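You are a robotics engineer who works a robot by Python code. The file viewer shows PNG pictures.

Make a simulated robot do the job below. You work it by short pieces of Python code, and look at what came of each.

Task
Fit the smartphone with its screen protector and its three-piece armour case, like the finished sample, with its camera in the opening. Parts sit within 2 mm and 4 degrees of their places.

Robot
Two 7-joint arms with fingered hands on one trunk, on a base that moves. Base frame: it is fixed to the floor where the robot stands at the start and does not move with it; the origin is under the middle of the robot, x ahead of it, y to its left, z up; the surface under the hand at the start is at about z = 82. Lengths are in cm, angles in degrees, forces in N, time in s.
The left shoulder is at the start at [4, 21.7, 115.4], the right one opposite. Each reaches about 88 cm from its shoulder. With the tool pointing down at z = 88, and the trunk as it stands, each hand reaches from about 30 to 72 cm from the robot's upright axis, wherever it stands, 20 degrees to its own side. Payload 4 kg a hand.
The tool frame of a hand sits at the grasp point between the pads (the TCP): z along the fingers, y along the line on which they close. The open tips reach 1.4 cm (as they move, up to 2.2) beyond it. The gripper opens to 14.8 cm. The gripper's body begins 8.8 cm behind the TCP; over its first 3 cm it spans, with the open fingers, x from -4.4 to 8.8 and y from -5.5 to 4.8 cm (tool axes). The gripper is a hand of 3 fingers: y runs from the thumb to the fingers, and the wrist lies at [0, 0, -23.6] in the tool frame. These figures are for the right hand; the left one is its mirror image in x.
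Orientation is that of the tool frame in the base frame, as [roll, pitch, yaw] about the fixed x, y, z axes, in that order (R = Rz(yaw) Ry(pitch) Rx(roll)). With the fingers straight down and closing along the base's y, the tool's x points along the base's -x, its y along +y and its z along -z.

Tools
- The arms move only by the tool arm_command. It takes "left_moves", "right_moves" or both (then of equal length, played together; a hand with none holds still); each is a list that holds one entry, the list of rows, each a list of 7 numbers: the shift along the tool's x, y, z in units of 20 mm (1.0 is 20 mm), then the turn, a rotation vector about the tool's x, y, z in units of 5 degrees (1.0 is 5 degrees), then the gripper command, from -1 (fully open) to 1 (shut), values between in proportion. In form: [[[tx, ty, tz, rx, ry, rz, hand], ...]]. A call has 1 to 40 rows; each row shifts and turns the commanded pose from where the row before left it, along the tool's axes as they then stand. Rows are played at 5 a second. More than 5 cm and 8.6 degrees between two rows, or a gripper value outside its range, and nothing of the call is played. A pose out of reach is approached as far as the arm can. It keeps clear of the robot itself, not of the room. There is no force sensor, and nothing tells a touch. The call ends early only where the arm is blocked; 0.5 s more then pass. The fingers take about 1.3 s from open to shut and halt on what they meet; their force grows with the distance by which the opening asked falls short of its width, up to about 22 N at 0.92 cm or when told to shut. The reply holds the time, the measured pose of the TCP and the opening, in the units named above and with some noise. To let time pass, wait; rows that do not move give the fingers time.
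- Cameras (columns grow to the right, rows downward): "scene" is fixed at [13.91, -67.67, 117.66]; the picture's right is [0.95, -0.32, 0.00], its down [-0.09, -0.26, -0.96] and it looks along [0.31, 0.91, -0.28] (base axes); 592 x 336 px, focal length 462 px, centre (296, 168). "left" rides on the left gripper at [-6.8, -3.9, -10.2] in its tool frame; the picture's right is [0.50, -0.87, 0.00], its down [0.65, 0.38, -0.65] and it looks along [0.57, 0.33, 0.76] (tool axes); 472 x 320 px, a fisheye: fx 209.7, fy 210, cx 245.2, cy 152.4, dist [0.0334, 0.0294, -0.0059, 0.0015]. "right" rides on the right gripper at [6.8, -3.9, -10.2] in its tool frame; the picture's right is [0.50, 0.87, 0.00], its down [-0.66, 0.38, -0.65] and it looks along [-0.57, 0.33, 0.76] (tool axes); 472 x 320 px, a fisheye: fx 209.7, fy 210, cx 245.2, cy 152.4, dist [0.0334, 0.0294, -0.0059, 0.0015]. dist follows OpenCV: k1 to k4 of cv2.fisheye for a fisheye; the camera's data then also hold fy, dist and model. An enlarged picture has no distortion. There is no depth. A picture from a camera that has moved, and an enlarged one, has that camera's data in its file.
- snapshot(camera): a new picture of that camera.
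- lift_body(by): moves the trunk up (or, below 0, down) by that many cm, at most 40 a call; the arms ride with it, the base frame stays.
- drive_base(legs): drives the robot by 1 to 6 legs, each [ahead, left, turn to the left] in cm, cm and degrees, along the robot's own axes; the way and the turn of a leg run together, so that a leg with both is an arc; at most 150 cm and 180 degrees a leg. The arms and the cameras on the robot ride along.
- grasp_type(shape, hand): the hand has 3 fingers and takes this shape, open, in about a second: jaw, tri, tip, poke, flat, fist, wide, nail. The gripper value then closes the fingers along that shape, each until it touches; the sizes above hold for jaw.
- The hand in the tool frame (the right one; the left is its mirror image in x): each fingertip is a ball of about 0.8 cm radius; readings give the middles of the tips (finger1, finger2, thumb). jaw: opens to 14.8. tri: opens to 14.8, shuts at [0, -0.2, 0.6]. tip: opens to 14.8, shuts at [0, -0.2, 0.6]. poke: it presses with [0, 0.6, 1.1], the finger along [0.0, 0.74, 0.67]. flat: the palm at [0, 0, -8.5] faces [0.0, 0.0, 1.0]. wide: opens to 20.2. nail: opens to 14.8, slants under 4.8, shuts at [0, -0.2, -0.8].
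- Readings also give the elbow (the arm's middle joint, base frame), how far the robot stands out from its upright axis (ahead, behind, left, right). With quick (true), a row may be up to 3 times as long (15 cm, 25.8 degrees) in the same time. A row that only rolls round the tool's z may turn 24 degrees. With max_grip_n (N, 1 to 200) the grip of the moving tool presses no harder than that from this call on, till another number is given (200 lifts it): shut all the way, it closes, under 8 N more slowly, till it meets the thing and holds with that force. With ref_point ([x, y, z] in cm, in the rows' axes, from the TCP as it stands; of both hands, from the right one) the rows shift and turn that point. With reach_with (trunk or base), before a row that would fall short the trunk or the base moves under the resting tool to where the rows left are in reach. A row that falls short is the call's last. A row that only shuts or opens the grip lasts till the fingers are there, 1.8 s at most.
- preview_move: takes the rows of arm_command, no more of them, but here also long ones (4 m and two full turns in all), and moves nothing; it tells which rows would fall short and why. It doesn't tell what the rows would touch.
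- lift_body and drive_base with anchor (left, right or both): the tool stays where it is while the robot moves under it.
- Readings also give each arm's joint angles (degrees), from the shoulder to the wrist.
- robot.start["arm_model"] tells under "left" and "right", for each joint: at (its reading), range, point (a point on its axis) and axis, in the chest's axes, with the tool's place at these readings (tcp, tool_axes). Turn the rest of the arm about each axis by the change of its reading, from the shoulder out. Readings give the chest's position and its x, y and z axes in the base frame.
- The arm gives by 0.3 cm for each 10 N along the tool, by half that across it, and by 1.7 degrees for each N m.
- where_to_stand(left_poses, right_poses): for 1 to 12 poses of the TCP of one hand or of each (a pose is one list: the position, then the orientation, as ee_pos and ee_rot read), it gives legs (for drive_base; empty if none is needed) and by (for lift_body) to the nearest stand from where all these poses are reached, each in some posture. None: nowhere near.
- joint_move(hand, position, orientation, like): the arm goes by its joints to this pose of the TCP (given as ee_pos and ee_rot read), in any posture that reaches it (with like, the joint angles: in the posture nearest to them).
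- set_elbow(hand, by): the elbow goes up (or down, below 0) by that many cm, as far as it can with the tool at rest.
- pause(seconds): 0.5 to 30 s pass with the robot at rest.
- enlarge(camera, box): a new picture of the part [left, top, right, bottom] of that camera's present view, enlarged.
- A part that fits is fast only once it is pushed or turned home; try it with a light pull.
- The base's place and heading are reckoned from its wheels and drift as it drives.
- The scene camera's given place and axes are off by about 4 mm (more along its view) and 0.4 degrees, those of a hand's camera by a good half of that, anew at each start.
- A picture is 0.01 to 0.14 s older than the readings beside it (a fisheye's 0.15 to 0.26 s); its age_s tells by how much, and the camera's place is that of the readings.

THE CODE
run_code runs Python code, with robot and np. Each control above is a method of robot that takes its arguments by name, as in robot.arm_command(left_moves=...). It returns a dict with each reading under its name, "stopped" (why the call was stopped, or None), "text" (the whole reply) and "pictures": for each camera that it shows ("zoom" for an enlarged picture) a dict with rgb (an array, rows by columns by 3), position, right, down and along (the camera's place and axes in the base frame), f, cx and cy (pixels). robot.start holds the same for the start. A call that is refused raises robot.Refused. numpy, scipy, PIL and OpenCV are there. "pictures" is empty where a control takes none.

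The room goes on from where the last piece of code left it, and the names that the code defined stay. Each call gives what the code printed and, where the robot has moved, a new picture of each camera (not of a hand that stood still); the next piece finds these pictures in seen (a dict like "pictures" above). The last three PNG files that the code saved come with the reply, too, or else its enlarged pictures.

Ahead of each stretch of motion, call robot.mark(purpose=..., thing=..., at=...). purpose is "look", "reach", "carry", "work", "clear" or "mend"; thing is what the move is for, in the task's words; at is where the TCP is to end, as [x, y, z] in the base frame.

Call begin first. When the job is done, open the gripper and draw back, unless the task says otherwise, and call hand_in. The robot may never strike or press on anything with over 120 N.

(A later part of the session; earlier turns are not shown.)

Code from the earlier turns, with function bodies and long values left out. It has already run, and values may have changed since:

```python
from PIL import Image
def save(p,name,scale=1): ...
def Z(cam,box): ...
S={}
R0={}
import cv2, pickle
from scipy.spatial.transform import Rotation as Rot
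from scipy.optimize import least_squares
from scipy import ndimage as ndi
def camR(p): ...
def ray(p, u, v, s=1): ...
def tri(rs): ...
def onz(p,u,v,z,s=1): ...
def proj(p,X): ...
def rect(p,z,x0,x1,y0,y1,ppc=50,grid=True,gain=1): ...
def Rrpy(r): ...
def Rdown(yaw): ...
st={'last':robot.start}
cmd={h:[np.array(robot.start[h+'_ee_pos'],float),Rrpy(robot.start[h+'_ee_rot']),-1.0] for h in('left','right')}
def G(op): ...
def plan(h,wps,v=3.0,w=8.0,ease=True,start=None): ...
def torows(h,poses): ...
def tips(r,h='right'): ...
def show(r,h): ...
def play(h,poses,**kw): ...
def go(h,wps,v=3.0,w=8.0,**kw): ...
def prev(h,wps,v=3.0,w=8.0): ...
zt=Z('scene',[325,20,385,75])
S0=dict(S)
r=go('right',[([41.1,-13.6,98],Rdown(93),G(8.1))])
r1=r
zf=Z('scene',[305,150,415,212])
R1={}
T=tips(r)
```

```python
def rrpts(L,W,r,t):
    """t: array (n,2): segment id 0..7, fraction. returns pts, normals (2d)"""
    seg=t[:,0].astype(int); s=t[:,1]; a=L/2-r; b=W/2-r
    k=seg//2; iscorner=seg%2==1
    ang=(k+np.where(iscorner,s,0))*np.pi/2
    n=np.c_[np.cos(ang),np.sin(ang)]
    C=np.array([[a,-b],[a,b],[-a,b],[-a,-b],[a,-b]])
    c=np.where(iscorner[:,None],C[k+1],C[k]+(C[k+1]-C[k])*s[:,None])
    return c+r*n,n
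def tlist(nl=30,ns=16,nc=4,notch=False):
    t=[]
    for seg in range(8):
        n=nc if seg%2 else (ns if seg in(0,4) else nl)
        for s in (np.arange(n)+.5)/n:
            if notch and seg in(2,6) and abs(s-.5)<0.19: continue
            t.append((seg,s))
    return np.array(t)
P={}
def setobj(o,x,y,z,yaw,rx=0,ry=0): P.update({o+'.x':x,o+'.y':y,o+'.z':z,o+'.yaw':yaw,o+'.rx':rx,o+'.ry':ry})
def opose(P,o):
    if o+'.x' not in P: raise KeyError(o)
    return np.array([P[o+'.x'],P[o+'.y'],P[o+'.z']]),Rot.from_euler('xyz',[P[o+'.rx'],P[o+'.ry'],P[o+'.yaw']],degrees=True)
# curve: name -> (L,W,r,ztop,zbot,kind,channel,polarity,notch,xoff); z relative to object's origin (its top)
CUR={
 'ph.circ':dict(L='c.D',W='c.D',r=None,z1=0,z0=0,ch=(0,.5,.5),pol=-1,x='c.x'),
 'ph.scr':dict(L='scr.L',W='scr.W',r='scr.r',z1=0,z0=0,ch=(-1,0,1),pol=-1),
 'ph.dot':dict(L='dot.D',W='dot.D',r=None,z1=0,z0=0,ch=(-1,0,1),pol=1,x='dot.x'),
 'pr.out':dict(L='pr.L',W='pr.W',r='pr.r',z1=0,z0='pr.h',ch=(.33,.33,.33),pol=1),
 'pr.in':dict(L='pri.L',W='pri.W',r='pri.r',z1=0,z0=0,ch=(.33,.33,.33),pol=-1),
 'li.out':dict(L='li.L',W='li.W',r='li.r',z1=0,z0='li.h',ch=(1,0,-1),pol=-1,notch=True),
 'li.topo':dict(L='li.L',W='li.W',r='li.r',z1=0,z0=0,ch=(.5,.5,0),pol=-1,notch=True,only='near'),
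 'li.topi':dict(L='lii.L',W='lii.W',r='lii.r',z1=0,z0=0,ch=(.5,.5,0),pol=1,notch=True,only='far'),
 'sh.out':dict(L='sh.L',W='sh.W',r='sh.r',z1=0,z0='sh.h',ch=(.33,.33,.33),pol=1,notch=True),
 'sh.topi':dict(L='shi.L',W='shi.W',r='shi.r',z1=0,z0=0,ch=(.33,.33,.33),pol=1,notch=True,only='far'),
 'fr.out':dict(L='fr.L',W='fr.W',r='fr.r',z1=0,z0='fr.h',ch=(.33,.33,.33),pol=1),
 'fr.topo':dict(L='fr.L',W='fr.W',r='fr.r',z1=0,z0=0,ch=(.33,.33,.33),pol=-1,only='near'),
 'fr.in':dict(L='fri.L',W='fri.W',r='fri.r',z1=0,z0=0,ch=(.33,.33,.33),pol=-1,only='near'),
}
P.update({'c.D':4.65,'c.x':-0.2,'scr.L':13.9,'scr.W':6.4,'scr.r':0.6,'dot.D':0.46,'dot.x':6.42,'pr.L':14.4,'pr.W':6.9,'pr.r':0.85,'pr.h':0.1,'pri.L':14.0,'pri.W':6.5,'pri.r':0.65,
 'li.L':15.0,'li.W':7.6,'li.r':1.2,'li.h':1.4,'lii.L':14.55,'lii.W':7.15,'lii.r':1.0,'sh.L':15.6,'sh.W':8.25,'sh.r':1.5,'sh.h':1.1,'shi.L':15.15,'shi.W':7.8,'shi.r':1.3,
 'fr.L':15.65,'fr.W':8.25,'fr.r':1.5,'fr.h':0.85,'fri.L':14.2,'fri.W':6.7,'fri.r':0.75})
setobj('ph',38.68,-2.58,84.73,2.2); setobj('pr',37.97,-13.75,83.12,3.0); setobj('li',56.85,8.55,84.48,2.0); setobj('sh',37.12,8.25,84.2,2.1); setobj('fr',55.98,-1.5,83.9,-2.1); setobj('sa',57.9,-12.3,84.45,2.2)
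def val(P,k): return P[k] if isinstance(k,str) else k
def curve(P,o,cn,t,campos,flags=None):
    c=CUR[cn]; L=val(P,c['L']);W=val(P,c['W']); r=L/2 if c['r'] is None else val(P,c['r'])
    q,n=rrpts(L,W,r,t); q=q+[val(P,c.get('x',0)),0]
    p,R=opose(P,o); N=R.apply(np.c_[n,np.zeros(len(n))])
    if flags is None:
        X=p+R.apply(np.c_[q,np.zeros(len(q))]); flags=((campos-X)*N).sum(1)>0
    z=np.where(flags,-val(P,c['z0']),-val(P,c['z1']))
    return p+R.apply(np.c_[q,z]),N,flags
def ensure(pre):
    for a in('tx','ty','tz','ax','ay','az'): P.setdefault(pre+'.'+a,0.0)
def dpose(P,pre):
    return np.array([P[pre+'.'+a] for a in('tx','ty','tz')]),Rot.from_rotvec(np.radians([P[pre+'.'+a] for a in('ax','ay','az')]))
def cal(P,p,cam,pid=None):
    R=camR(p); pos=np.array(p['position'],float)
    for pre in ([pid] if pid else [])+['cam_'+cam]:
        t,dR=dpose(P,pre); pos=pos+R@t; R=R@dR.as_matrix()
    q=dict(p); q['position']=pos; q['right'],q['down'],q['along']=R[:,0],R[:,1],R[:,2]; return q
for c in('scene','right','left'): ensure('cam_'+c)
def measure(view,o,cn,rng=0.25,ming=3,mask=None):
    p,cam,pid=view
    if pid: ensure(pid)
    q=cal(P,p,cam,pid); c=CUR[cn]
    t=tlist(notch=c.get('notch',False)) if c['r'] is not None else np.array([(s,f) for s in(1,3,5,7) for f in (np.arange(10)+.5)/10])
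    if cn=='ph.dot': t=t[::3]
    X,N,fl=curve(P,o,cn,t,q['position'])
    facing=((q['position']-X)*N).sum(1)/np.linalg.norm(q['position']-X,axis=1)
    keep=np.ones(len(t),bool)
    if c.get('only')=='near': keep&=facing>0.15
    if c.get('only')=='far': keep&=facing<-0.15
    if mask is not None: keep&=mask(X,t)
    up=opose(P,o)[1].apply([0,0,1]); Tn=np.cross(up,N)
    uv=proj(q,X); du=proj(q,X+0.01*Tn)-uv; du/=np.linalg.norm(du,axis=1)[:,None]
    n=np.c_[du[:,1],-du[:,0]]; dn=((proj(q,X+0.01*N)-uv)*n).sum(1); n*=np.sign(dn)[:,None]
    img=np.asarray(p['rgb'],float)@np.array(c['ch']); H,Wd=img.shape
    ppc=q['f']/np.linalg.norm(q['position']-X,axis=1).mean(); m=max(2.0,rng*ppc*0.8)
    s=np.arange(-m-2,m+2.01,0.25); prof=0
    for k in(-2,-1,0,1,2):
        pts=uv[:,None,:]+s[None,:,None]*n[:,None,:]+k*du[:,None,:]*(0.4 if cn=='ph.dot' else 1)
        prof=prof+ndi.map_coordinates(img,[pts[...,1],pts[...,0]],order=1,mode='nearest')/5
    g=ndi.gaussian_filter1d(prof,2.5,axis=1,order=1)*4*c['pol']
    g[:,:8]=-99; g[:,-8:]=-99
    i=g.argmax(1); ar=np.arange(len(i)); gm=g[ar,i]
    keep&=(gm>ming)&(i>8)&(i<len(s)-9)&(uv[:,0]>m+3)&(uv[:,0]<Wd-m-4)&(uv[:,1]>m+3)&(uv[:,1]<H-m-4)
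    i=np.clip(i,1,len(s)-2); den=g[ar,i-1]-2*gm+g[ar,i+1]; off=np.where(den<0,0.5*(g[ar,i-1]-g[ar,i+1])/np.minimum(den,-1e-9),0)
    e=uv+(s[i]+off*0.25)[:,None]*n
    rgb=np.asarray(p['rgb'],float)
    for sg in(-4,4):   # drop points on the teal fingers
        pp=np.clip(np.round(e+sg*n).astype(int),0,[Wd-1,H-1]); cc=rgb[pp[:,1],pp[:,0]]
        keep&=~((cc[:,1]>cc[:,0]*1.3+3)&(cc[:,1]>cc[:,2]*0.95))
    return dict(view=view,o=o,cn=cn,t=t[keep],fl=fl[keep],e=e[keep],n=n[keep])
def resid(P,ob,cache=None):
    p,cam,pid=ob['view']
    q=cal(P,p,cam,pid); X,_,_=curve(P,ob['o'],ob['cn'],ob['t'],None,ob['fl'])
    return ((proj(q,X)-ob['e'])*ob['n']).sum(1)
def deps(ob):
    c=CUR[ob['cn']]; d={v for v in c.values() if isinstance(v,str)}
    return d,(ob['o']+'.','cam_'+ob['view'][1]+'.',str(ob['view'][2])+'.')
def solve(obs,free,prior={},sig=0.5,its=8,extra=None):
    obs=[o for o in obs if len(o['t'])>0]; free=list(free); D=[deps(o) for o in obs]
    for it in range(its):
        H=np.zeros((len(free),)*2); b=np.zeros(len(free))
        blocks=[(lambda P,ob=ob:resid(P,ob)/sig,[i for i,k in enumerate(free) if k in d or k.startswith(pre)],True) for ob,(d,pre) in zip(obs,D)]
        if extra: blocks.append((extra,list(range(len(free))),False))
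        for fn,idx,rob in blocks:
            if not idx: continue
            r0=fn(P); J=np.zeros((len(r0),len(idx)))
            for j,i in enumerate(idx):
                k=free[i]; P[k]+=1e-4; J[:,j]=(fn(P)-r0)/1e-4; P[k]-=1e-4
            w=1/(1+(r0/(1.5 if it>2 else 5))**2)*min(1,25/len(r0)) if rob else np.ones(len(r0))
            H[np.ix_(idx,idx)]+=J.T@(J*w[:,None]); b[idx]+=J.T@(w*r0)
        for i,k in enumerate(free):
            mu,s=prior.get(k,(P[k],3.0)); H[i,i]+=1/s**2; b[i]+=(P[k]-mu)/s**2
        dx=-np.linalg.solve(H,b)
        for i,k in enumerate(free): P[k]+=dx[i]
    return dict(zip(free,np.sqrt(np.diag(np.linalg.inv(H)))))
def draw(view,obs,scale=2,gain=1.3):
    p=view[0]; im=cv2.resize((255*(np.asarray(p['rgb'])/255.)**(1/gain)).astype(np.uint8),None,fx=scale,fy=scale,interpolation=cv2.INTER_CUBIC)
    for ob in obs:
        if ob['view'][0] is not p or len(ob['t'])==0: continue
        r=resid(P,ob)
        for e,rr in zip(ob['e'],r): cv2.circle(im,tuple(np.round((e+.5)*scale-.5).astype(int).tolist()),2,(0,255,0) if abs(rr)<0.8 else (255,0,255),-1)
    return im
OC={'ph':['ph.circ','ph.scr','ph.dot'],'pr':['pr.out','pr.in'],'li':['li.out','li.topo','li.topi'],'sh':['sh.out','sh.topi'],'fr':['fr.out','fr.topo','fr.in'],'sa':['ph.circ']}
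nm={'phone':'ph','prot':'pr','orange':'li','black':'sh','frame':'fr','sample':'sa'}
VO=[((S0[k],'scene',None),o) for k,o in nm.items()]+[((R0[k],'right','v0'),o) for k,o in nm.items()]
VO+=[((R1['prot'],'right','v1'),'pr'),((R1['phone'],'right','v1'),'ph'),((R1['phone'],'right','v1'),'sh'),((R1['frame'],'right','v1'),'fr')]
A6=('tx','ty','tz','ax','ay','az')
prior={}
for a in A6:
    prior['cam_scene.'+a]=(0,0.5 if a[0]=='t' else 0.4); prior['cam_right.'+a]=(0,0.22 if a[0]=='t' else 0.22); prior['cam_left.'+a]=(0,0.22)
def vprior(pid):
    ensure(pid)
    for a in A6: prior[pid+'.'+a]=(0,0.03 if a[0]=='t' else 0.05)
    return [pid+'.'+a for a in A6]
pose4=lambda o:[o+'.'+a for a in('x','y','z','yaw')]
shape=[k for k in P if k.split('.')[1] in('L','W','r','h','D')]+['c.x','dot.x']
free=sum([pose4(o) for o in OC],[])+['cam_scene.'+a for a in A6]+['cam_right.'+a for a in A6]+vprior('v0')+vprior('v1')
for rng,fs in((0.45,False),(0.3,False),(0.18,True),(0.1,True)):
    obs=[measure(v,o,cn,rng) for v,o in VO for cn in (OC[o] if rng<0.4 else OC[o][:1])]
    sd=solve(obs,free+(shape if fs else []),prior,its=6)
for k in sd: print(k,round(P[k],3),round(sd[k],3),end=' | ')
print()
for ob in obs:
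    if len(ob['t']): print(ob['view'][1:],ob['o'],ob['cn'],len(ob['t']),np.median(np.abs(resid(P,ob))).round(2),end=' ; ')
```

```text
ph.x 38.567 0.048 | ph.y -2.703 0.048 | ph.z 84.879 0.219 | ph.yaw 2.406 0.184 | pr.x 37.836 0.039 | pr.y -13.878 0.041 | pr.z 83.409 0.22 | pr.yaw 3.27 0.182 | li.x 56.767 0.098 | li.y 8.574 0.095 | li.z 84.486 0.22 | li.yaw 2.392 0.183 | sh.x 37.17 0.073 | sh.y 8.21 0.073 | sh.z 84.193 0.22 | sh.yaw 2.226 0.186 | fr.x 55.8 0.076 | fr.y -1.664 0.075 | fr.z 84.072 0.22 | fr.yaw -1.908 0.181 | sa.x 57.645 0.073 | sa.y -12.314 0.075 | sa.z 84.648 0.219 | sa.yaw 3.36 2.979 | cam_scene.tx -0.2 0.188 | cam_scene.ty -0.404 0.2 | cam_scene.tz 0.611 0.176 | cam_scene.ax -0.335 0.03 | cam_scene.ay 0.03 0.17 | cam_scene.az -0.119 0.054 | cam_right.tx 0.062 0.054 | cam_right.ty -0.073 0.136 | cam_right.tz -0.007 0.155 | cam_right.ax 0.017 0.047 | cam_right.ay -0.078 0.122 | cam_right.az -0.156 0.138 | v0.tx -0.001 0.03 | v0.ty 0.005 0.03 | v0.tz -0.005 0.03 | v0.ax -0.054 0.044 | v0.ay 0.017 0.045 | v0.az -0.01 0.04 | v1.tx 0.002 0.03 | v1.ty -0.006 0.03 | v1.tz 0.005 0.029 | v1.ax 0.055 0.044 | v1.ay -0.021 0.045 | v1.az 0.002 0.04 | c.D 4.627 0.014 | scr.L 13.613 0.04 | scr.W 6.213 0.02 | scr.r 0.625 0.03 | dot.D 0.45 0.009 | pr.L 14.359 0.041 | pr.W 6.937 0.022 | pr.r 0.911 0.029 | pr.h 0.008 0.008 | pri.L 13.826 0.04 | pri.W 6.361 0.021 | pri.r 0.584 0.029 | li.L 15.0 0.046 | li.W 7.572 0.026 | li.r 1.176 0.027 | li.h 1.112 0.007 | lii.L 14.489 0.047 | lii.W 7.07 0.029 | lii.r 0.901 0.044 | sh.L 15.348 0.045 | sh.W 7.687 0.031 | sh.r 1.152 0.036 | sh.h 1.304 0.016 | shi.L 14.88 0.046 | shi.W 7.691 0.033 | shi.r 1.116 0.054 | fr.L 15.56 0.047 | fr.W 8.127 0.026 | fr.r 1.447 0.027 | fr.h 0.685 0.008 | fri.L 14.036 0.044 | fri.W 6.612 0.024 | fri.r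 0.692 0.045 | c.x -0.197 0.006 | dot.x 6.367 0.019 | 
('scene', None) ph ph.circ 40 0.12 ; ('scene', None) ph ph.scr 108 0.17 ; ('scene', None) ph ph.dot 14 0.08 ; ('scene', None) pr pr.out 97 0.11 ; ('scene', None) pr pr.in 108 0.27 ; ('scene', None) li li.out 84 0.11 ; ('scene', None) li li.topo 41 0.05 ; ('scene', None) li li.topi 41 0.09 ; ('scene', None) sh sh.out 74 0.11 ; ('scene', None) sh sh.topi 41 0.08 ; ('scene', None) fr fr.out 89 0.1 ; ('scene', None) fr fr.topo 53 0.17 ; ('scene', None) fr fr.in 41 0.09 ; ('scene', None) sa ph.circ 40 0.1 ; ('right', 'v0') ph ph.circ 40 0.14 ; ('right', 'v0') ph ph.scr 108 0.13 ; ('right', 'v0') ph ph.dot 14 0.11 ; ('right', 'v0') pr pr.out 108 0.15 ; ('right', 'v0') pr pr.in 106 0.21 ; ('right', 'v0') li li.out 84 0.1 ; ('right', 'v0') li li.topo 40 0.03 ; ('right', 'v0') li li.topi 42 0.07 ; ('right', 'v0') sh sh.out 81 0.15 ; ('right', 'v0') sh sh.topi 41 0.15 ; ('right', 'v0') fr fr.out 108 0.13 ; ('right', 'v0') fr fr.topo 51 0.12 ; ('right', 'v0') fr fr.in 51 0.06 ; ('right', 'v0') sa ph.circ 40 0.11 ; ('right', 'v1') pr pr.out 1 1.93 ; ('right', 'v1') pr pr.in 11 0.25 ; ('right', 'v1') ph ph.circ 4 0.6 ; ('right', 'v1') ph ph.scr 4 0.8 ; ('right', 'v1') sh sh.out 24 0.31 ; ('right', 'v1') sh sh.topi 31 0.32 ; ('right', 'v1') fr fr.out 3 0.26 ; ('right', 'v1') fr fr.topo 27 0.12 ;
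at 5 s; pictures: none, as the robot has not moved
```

```python
def overlay(view,items,scale=2,gain=1.3,im=None):
    p,cam,pid=view; q=cal(P,p,cam,pid)
    if im is None: im=cv2.resize((255*(np.asarray(p['rgb'])/255.)**(1/gain)).astype(np.uint8),None,fx=scale,fy=scale,interpolation=cv2.INTER_CUBIC)
    for o,cn in items:
        X,_,_=curve(P,o,cn,tlist(30,16,8),q['position'])
        for e in proj(q,X):
            if np.all(np.abs(e)<5000): cv2.circle(im,tuple(np.round((e+.5)*scale-.5).astype(int).tolist()),1,(255,255,0),-1)
    return im
Image.fromarray(overlay((R1['prot'],'right','v1'),[('pr','pr.out')])).save('a.png')
Image.fromarray(overlay((R1['phone'],'right','v1'),[('ph','ph.circ'),('ph','ph.scr'),('sh','sh.out')])).save('b.png')
Image.fromarray(overlay((R0['black'],'right','v0'),[('sh','sh.out'),('sh','sh.topi')])).save('c.png')
print({k:v for k,v in R1['prot'].items() if k!='rgb'})
print({k:v for k,v in r1['pictures'].get('right',seen['right']).items() if k!='rgb'})
```

```text
{'position': array([ 45.25, -20.29, 108.44]), 'right': array([-0.838, -0.545, -0.   ]), 'down': array([-0.413,  0.635,  0.653]), 'along': array([-0.356,  0.547, -0.757]), 'f': 627.4, 'cx': 178.6, 'cy': 547.3, 'age_s': 0.211}
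{'position': array([ 45.25, -20.29, 108.44]), 'right': array([-0.838, -0.545, -0.   ]), 'down': array([-0.413,  0.635,  0.653]), 'along': array([-0.356,  0.547, -0.757]), 'f': 209.7, 'cx': 245.2, 'cy': 152.4, 'fy': 210.0, 'dist': array([ 0.033,  0.029, -0.006,  0.002]), 'model': 'fisheye', 'age_s': 0.211}
at 5 s; pictures: a.png, b.png, c.png
```

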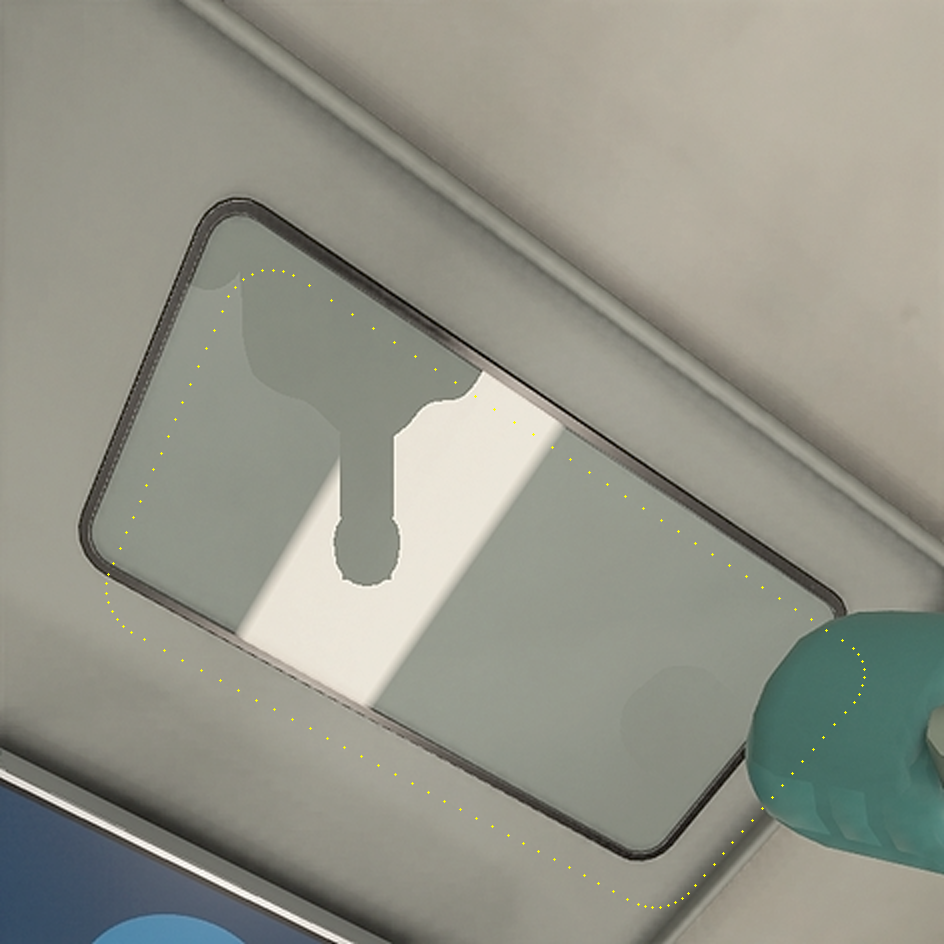

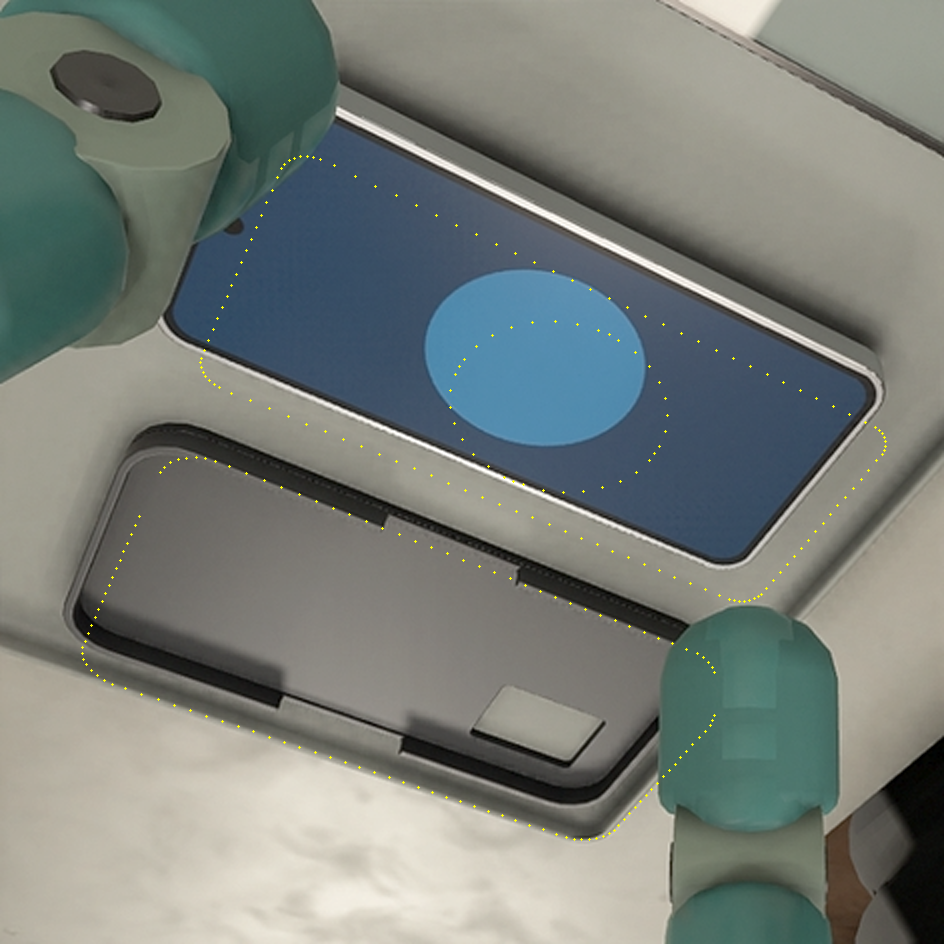

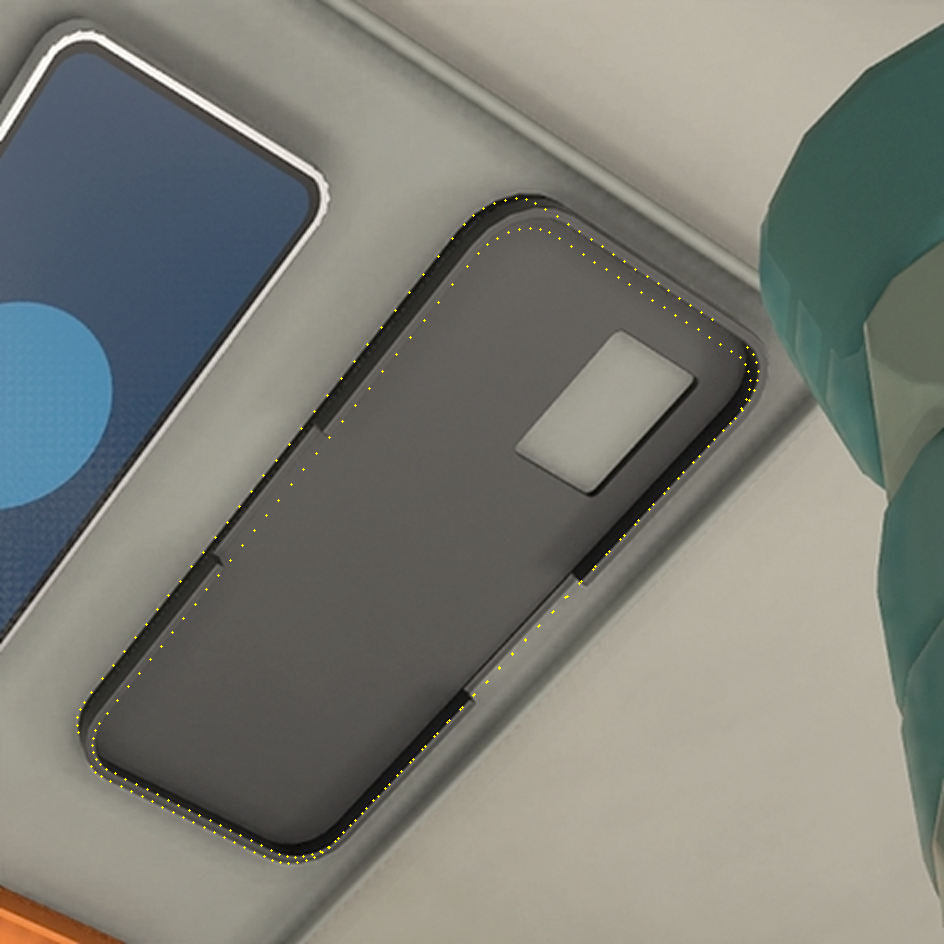

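```python
rs=robot.snapshot(camera='right'); print(rs['text'][:300]); print(rs.keys())
zz=Z('right',[195,5,325,125]); print({k:v for k,v in zz.items() if k!='rgb'})
Image.fromarray(overlay((zz,'right','v1'),[('pr','pr.out')])).save('a.png')
Image.fromarray(overlay((rs['pictures']['right'],'right','v1'),[('pr','pr.out'),('ph','ph.scr'),('fr','fr.out')])).save('b.png')
Image.fromarray(overlay((robot.start['pictures']['right'],'right','v0'),[('pr','pr.out'),('ph','ph.scr'),('fr','fr.out')])).save('c.png')
```

```text
taken
dict_keys(['stopped', 'text', 'taken', 'pictures'])
{'position': array([ 45.25, -20.29, 108.44]), 'right': array([-0.838, -0.545, -0.   ]), 'down': array([-0.413,  0.635,  0.653]), 'along': array([-0.356,  0.547, -0.757]), 'f': 627.4, 'cx': 178.6, 'cy': 547.3, 'age_s': 0.211}
at 5 s; pictures: a.png, b.png, c.png
```

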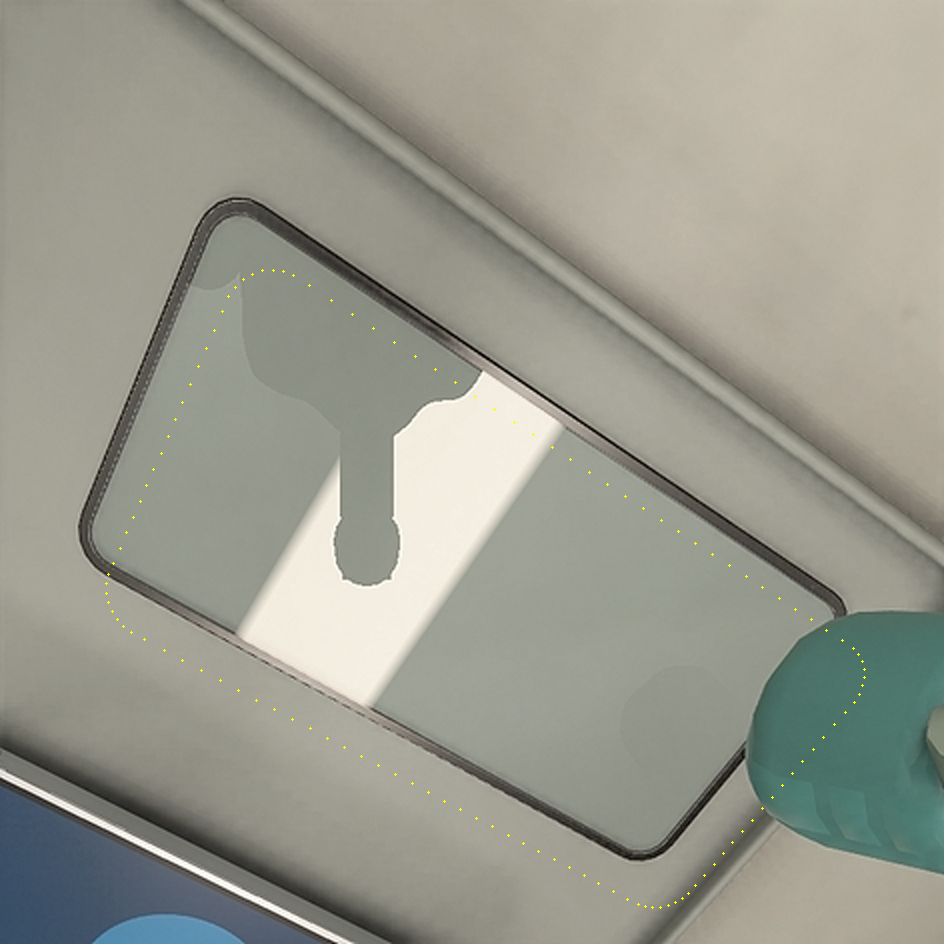

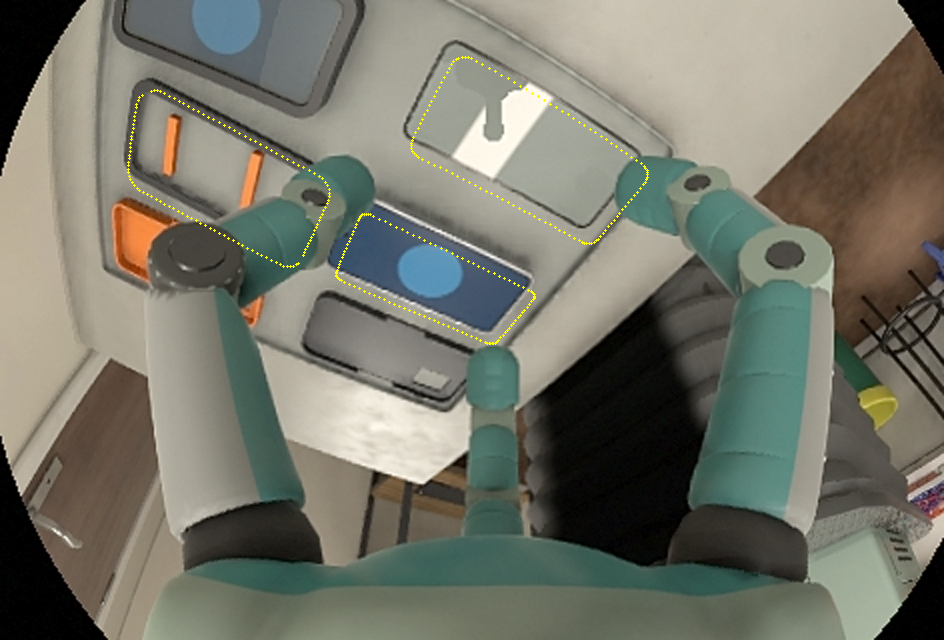

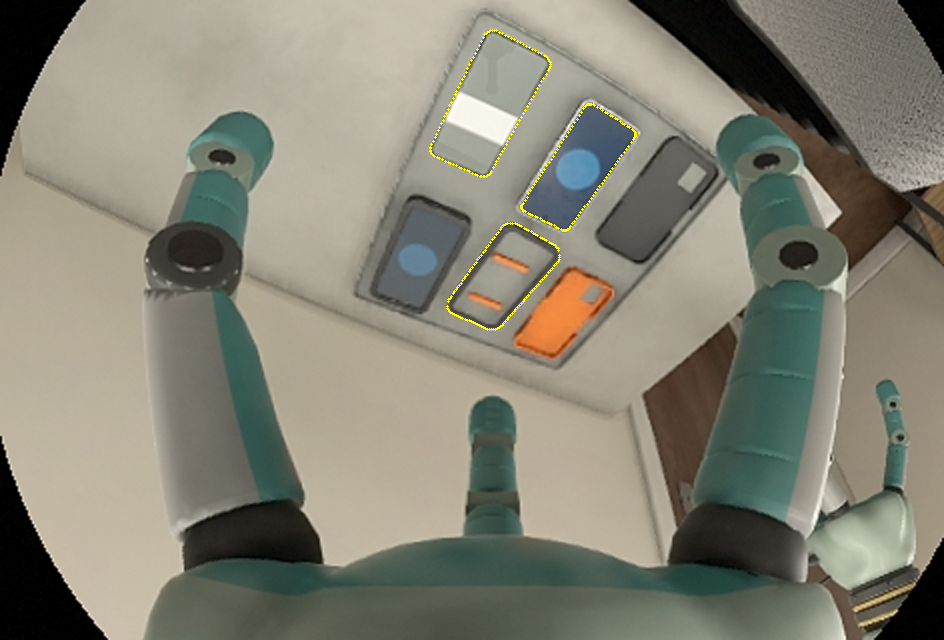

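```python
for a in A6: P['v1.'+a]=0
# init from hand-picked points
def pnp_init(pid,cam,corr):
    def f(x):
        for a,v in zip(A6,x): P[pid+'.'+a]=v
        return np.concatenate([(proj(cal(P,p,cam,pid),X)[0]-((np.array(uv)+.5)/2-.5)) for p,X,uv in corr]+[x*0.5])
    s=least_squares(f,np.zeros(6)); f(s.x); print(s.x,s.fun)
def opt(o,x,y,z=0):
    p,R=opose(P,o); return p+R.apply([x,y,z])
pnp_init('v1','right',[(R1['phone'],opt('ph',-0.2,0),(536,357)),(R1['phone'],opt('ph',6.37,0),(233,227)),(R1['prot'],opt('pr',6.92,-3.2),(222,200)),(R1['prot'],opt('pr',6.92,3.2),(82,548)),(R1['prot'],opt('pr',-6.92,3.2),(642,860)),
  (R1['phone'],opt('sh',1.8,4.1),(279,707)),(R1['phone'],opt('sh',-1.8,4.1),(401,753))])
V1=[(v,o) for v,o in VO if v[2]=='v1']
for rng in(0.3,0.15,0.1):
    ob1=[measure(v,o,cn,rng) for v,o in V1 if o!='sh' for cn in OC[o]]
    solve(ob1,['v1.'+a for a in A6],{})
q=cal(P,R1['prot'],'right','v1'); q0=cal(P,R1['prot'],'right')
print(q['position']-q0['position'], np.degrees(Rot.from_matrix(camR(q)@camR(q0).T).as_rotvec()))
for ob in ob1:
    if len(ob['t']): print(ob['o'],ob['cn'],len(ob['t']),np.median(np.abs(resid(P,ob))).round(2),end=' ; ')
```

```text
[ 0.918  0.99   0.163 -0.115 -0.913  0.054] [ 0.643  1.475  1.138 -1.816 -1.234  0.917 -0.533  0.834  2.323 -1.451 -1.423  0.727 -1.002 -1.077  0.459  0.495  0.082 -0.058 -0.457  0.027]
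[-0.929  0.387  0.353] [ 0.301  0.009 -0.131]
pr pr.out 97 0.56 ; pr pr.in 98 0.16 ; ph ph.circ 40 0.15 ; ph ph.scr 92 0.1 ; ph ph.dot 8 0.19 ; fr fr.out 73 0.08 ; fr fr.topo 31 0.04 ; fr fr.in 29 0.04 ;
at 5 s; pictures: none, as the robot has not moved
```

```python
P.update({'sh.L':15.55,'sh.W':8.13,'sh.r':1.45,'sh.h':1.0,'shi.L':15.1,'shi.W':7.68,'shi.r':1.22,'sh.x':37.05,'sh.y':8.2})
CUR['sh.out']['only']='near'
CUR['sh.topo']=dict(L='sh.L',W='sh.W',r='sh.r',z1=0,z0=0,ch=(.33,.33,.33),pol=-1,notch=True,only='near')
OC['sh']=['sh.out','sh.topi','sh.topo']
for rng in(0.2,0.12):
    obs=[measure(v,o,cn,rng) for v,o in VO for cn in OC[o]]
    sd=solve(obs,pose4('sh')+['sh.h'],{},its=6)
Psave=dict(P)
sd=solve(obs,free+shape,prior,its=10)
obs=[measure(v,o,cn,0.1) for v,o in VO for cn in OC[o]]
sd=solve(obs,free+shape,prior,its=6)
def rep(sd,obs):
    for k in sd: print(k,round(P[k],3),round(sd[k],3),end=' | ')
    print()
    for ob in obs:
        if len(ob['t']): print(ob['view'][1:],ob['o'],ob['cn'],len(ob['t']),np.median(np.abs(resid(P,ob))).round(2),end=' ; ')
rep(sd,obs)
im=cv2.resize(np.asarray(robot.start['pictures']['right']['rgb']).astype(np.uint8),None,fx=2.5,fy=2.5,interpolation=cv2.INTER_CUBIC)
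def drawtips(im,p,T,s,col,rad=0.8):
    for c in T:
        d=c-p['position']; d/=np.linalg.norm(d); a=np.cross(d,[0.3,0.2,1]); a/=np.linalg.norm(a); b=np.cross(d,a)
        for e in proj(p,c+rad*np.array([np.cos(t)*a+np.sin(t)*b for t in np.linspace(0,6.28,40)])):
            cv2.circle(im,tuple(np.round((e+.5)*s-.5).astype(int).tolist()),1,col,-1)
    return im
p=robot.start['pictures']['right']
drawtips(im,p,tips(robot.start),2.5,(255,255,0)); drawtips(im,cal(P,p,'right'),tips(robot.start),2.5,(255,0,0))
Image.fromarray(im).save('a.png')
```

```text
ph.x 39.309 0.048 | ph.y -2.324 0.047 | ph.z 83.941 0.217 | ph.yaw 2.406 0.181 | pr.x 38.551 0.037 | pr.y -13.767 0.04 | pr.z 82.44 0.218 | pr.yaw 3.233 0.179 | li.x 57.966 0.099 | li.y 9.202 0.096 | li.z 83.549 0.218 | li.yaw 2.401 0.183 | sh.x 37.731 0.074 | sh.y 8.83 0.089 | sh.z 83.262 0.218 | sh.yaw 2.358 0.18 | fr.x 56.969 0.077 | fr.y -1.276 0.078 | fr.z 83.124 0.218 | fr.yaw -1.934 0.18 | sa.x 58.853 0.074 | sa.y -12.179 0.077 | sa.z 83.715 0.217 | sa.yaw 4.076 2.999 | cam_scene.tx 0.209 0.19 | cam_scene.ty 0.016 0.198 | cam_scene.tz -0.384 0.169 | cam_scene.ax -0.341 0.027 | cam_scene.ay 0.104 0.17 | cam_scene.az -0.143 0.053 | cam_right.tx -0.072 0.049 | cam_right.ty 0.214 0.134 | cam_right.tz 0.208 0.154 | cam_right.ax -0.129 0.044 | cam_right.ay -0.258 0.12 | cam_right.az -0.15 0.136 | v0.tx -0.002 0.03 | v0.ty 0.0 0.03 | v0.tz 0.002 0.03 | v0.ax 0.011 0.043 | v0.ay 0.048 0.043 | v0.az -0.047 0.039 | v1.tx 0.001 0.03 | v1.ty 0.004 0.03 | v1.tz 0.002 0.029 | v1.ax -0.018 0.043 | v1.ay -0.062 0.043 | v1.az 0.039 0.039 | c.D 4.74 0.013 | scr.L 13.948 0.038 | scr.W 6.354 0.019 | scr.r 0.639 0.027 | dot.D 0.463 0.008 | pr.L 14.707 0.04 | pr.W 7.079 0.02 | pr.r 0.912 0.024 | pr.h 0.019 0.008 | pri.L 14.168 0.038 | pri.W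 6.53 0.019 | pri.r 0.628 0.024 | li.L 15.381 0.044 | li.W 7.748 0.025 | li.r 1.205 0.028 | li.h 1.138 0.007 | lii.L 14.857 0.046 | lii.W 7.234 0.028 | lii.r 0.923 0.045 | sh.L 15.91 0.047 | sh.W 8.368 0.114 | sh.r 1.466 0.025 | sh.h 0.877 0.006 | shi.L 15.526 0.045 | shi.W 7.809 0.114 | shi.r 1.254 0.036 | fr.L 15.954 0.045 | fr.W 8.318 0.024 | fr.r 1.483 0.025 | fr.h 0.703 0.008 | fri.L 14.393 0.042 | fri.W 6.768 0.022 | fri.r 0.697 0.041 | c.x -0.202 0.006 | dot.x 6.525 0.019 | 
('scene', None) ph ph.circ 40 0.11 ; ('scene', None) ph ph.scr 108 0.22 ; ('scene', None) ph ph.dot 14 0.09 ; ('scene', None) pr pr.out 99 0.19 ; ('scene', None) pr pr.in 103 0.28 ; ('scene', None) li li.out 84 0.12 ; ('scene', None) li li.topo 41 0.06 ; ('scene', None) li li.topi 41 0.1 ; ('scene', None) sh sh.out 40 0.17 ; ('scene', None) sh sh.topi 42 0.15 ; ('scene', None) sh sh.topo 40 0.06 ; ('scene', None) fr fr.out 90 0.14 ; ('scene', None) fr fr.topo 53 0.2 ; ('scene', None) fr fr.in 42 0.08 ; ('scene', None) sa ph.circ 40 0.11 ; ('right', 'v0') ph ph.circ 40 0.19 ; ('right', 'v0') ph ph.scr 108 0.13 ; ('right', 'v0') ph ph.dot 14 0.12 ; ('right', 'v0') pr pr.out 108 0.18 ; ('right', 'v0') pr pr.in 106 0.13 ; ('right', 'v0') li li.out 84 0.11 ; ('right', 'v0') li li.topo 40 0.07 ; ('right', 'v0') li li.topi 42 0.07 ; ('right', 'v0') sh sh.out 23 0.15 ; ('right', 'v0') sh sh.topi 42 0.09 ; ('right', 'v0') sh sh.topo 23 0.11 ; ('right', 'v0') fr fr.out 108 0.09 ; ('right', 'v0') fr fr.topo 51 0.13 ; ('right', 'v0') fr fr.in 51 0.04 ; ('right', 'v0') sa ph.circ 40 0.15 ; ('right', 'v1') pr pr.out 97 0.22 ; ('right', 'v1') pr pr.in 98 0.16 ; ('right', 'v1') ph ph.circ 40 0.16 ; ('right', 'v1') ph ph.scr 92 0.05 ; ('right', 'v1') ph ph.dot 8 0.17 ; ('right', 'v1') sh sh.out 22 0.21 ; ('right',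 'v1') sh sh.topi 36 0.07 ; ('right', 'v1') sh sh.topo 21 0.12 ; ('right', 'v1') fr fr.out 73 0.06 ; ('right', 'v1') fr fr.topo 31 0.05 ; ('right', 'v1') fr fr.in 29 0.02 ;
at 5 s; pictures: a.png
```

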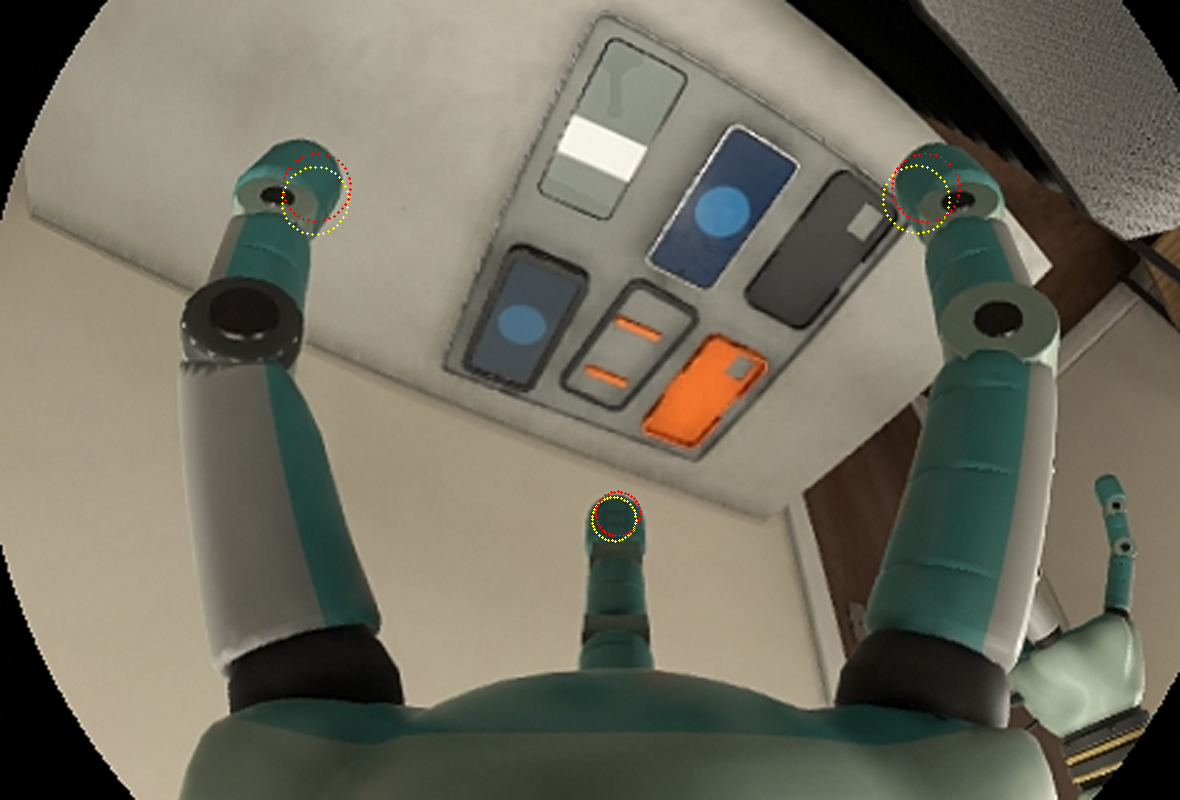

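```python
def rectobj(view,o,dz,xr=(-10,10),yr=(-6,6),ppc=55,gain=1.3,grid=True):
    q=cal(P,*view); p,R=opose(P,o)
    q=dict(q); q['position']=R.inv().apply(q['position']-p)
    for k in('right','down','along'): q[k]=R.inv().apply(q[k])
    return rect(q,dz,xr[0],xr[1],yr[0],yr[1],ppc,grid,gain)
sp=Z('scene',[275,255,400,325])
Image.fromarray(np.vstack([rectobj((R1['prot'],'right','v1'),'pr',0.6,yr=(-7,0)),rectobj((R0['prot'],'right','v0'),'pr',0.6,yr=(-7,0)),rectobj((S0['prot'],'scene',None),'pr',0.6,yr=(-7,0))])).save('a.png')
ze=Z('right',[200,15,250,65]); save(ze,'b.png',2); print(ze['f'])
zs=Z('scene',[340,280,400,314]); save(zs,'c.png',2); print(zs['f'])
```

```text
1470.0
4554.2
at 5 s; pictures: a.png, b.png, c.png
```

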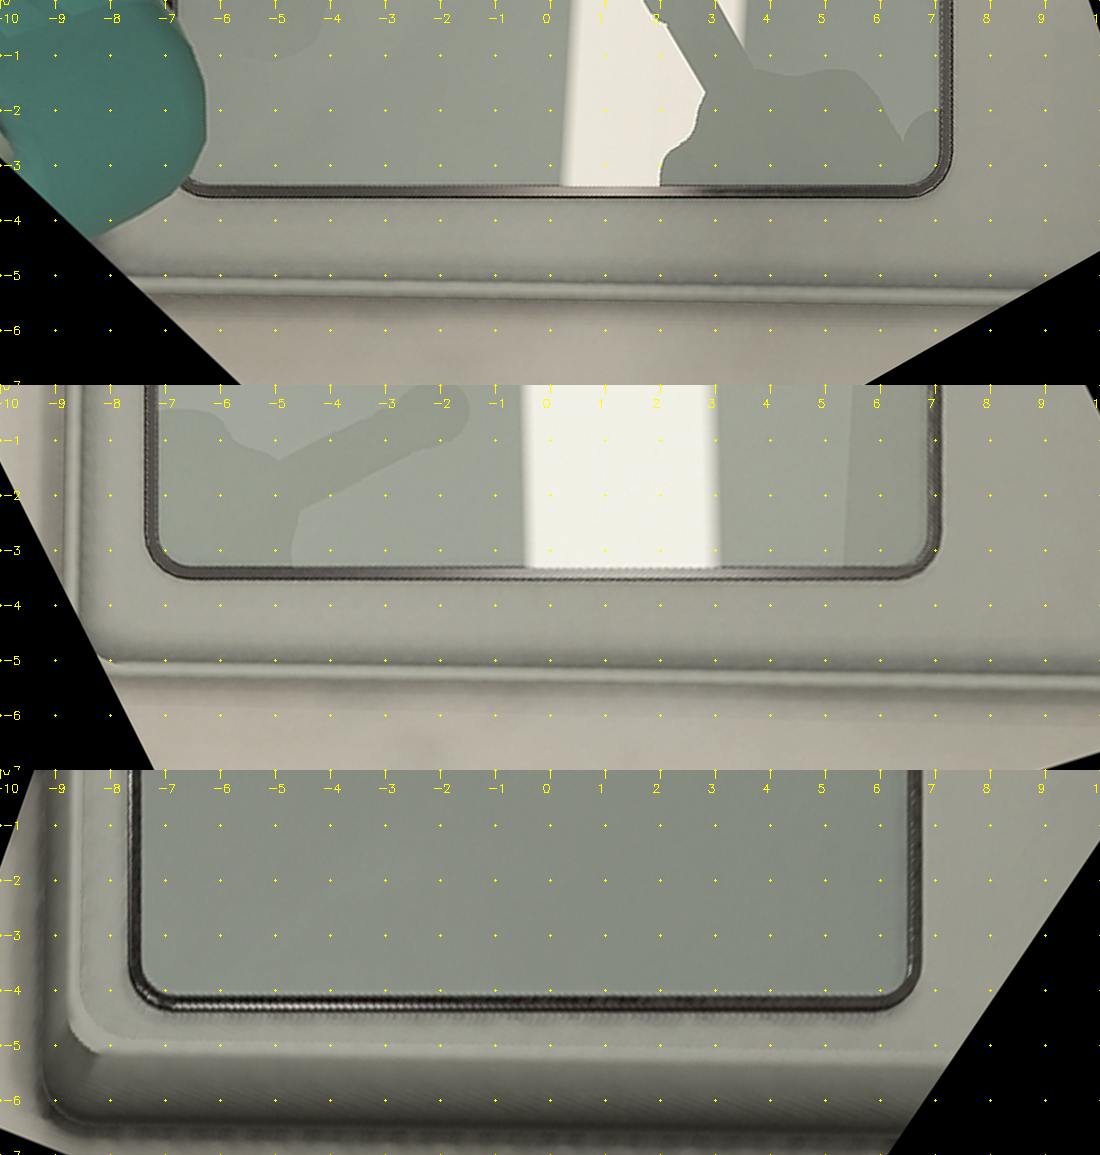

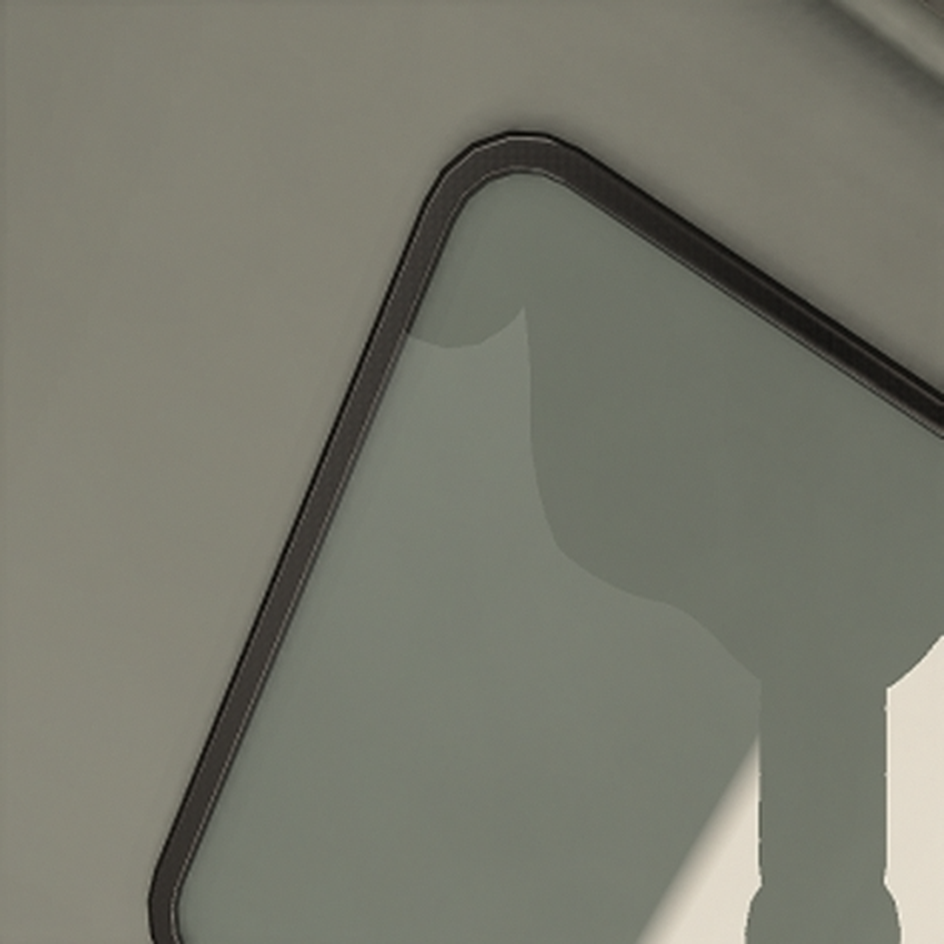

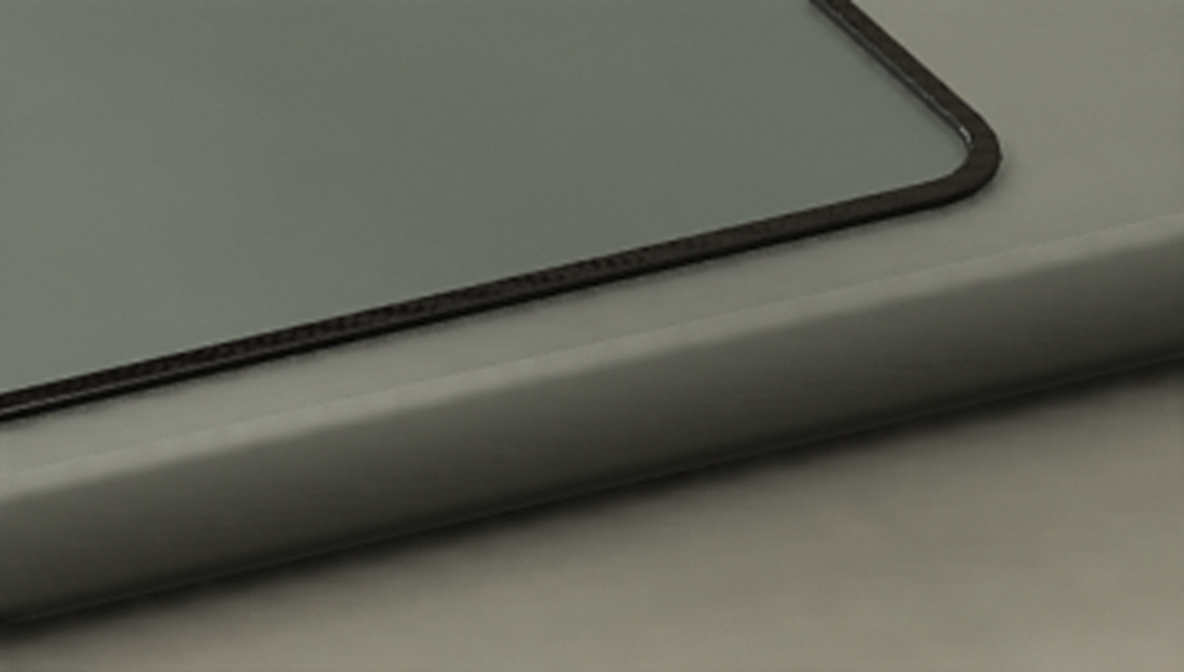

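```python
tp=opt('pr',3.3,0.25); print(tp)
r=go('right',[([tp[0],tp[1],86.0],Rdown(93.2),None),([tp[0],tp[1],84.7],None,None,3),(None,None,None,2)],v=2.5)
r2=r
R2={'a':Z('right',[130,20,400,230])}
zs=Z('scene',[275,245,405,320]); save(zs,'a.png',2); save(R2['a'],'b.png',2)
print(tips(r))
```

```text
[ 41.832 -13.332  82.44 ]
right t 7.0 stopped None pos [41.7, -13.28, 84.92] rot [-180.0, -0.1, -87.0] err [-0.13  0.05  0.22] [-0.1 -0.  -0.2] open 8.11 
  tips [[4.24, 2.36, 0.58], [-4.21, 2.46, 0.67], [-0.02, -4.73, 0.61]] J [85.8, 35.4, -97.9, 118.7, -128.8, 99.5, 50.6]
[[ 39.565 -17.639  84.347]
 [ 39.023  -9.206  84.243]
 [ 46.423 -13.014  84.31 ]]
at 7 s; pictures: scene, right, a.png, b.png
```

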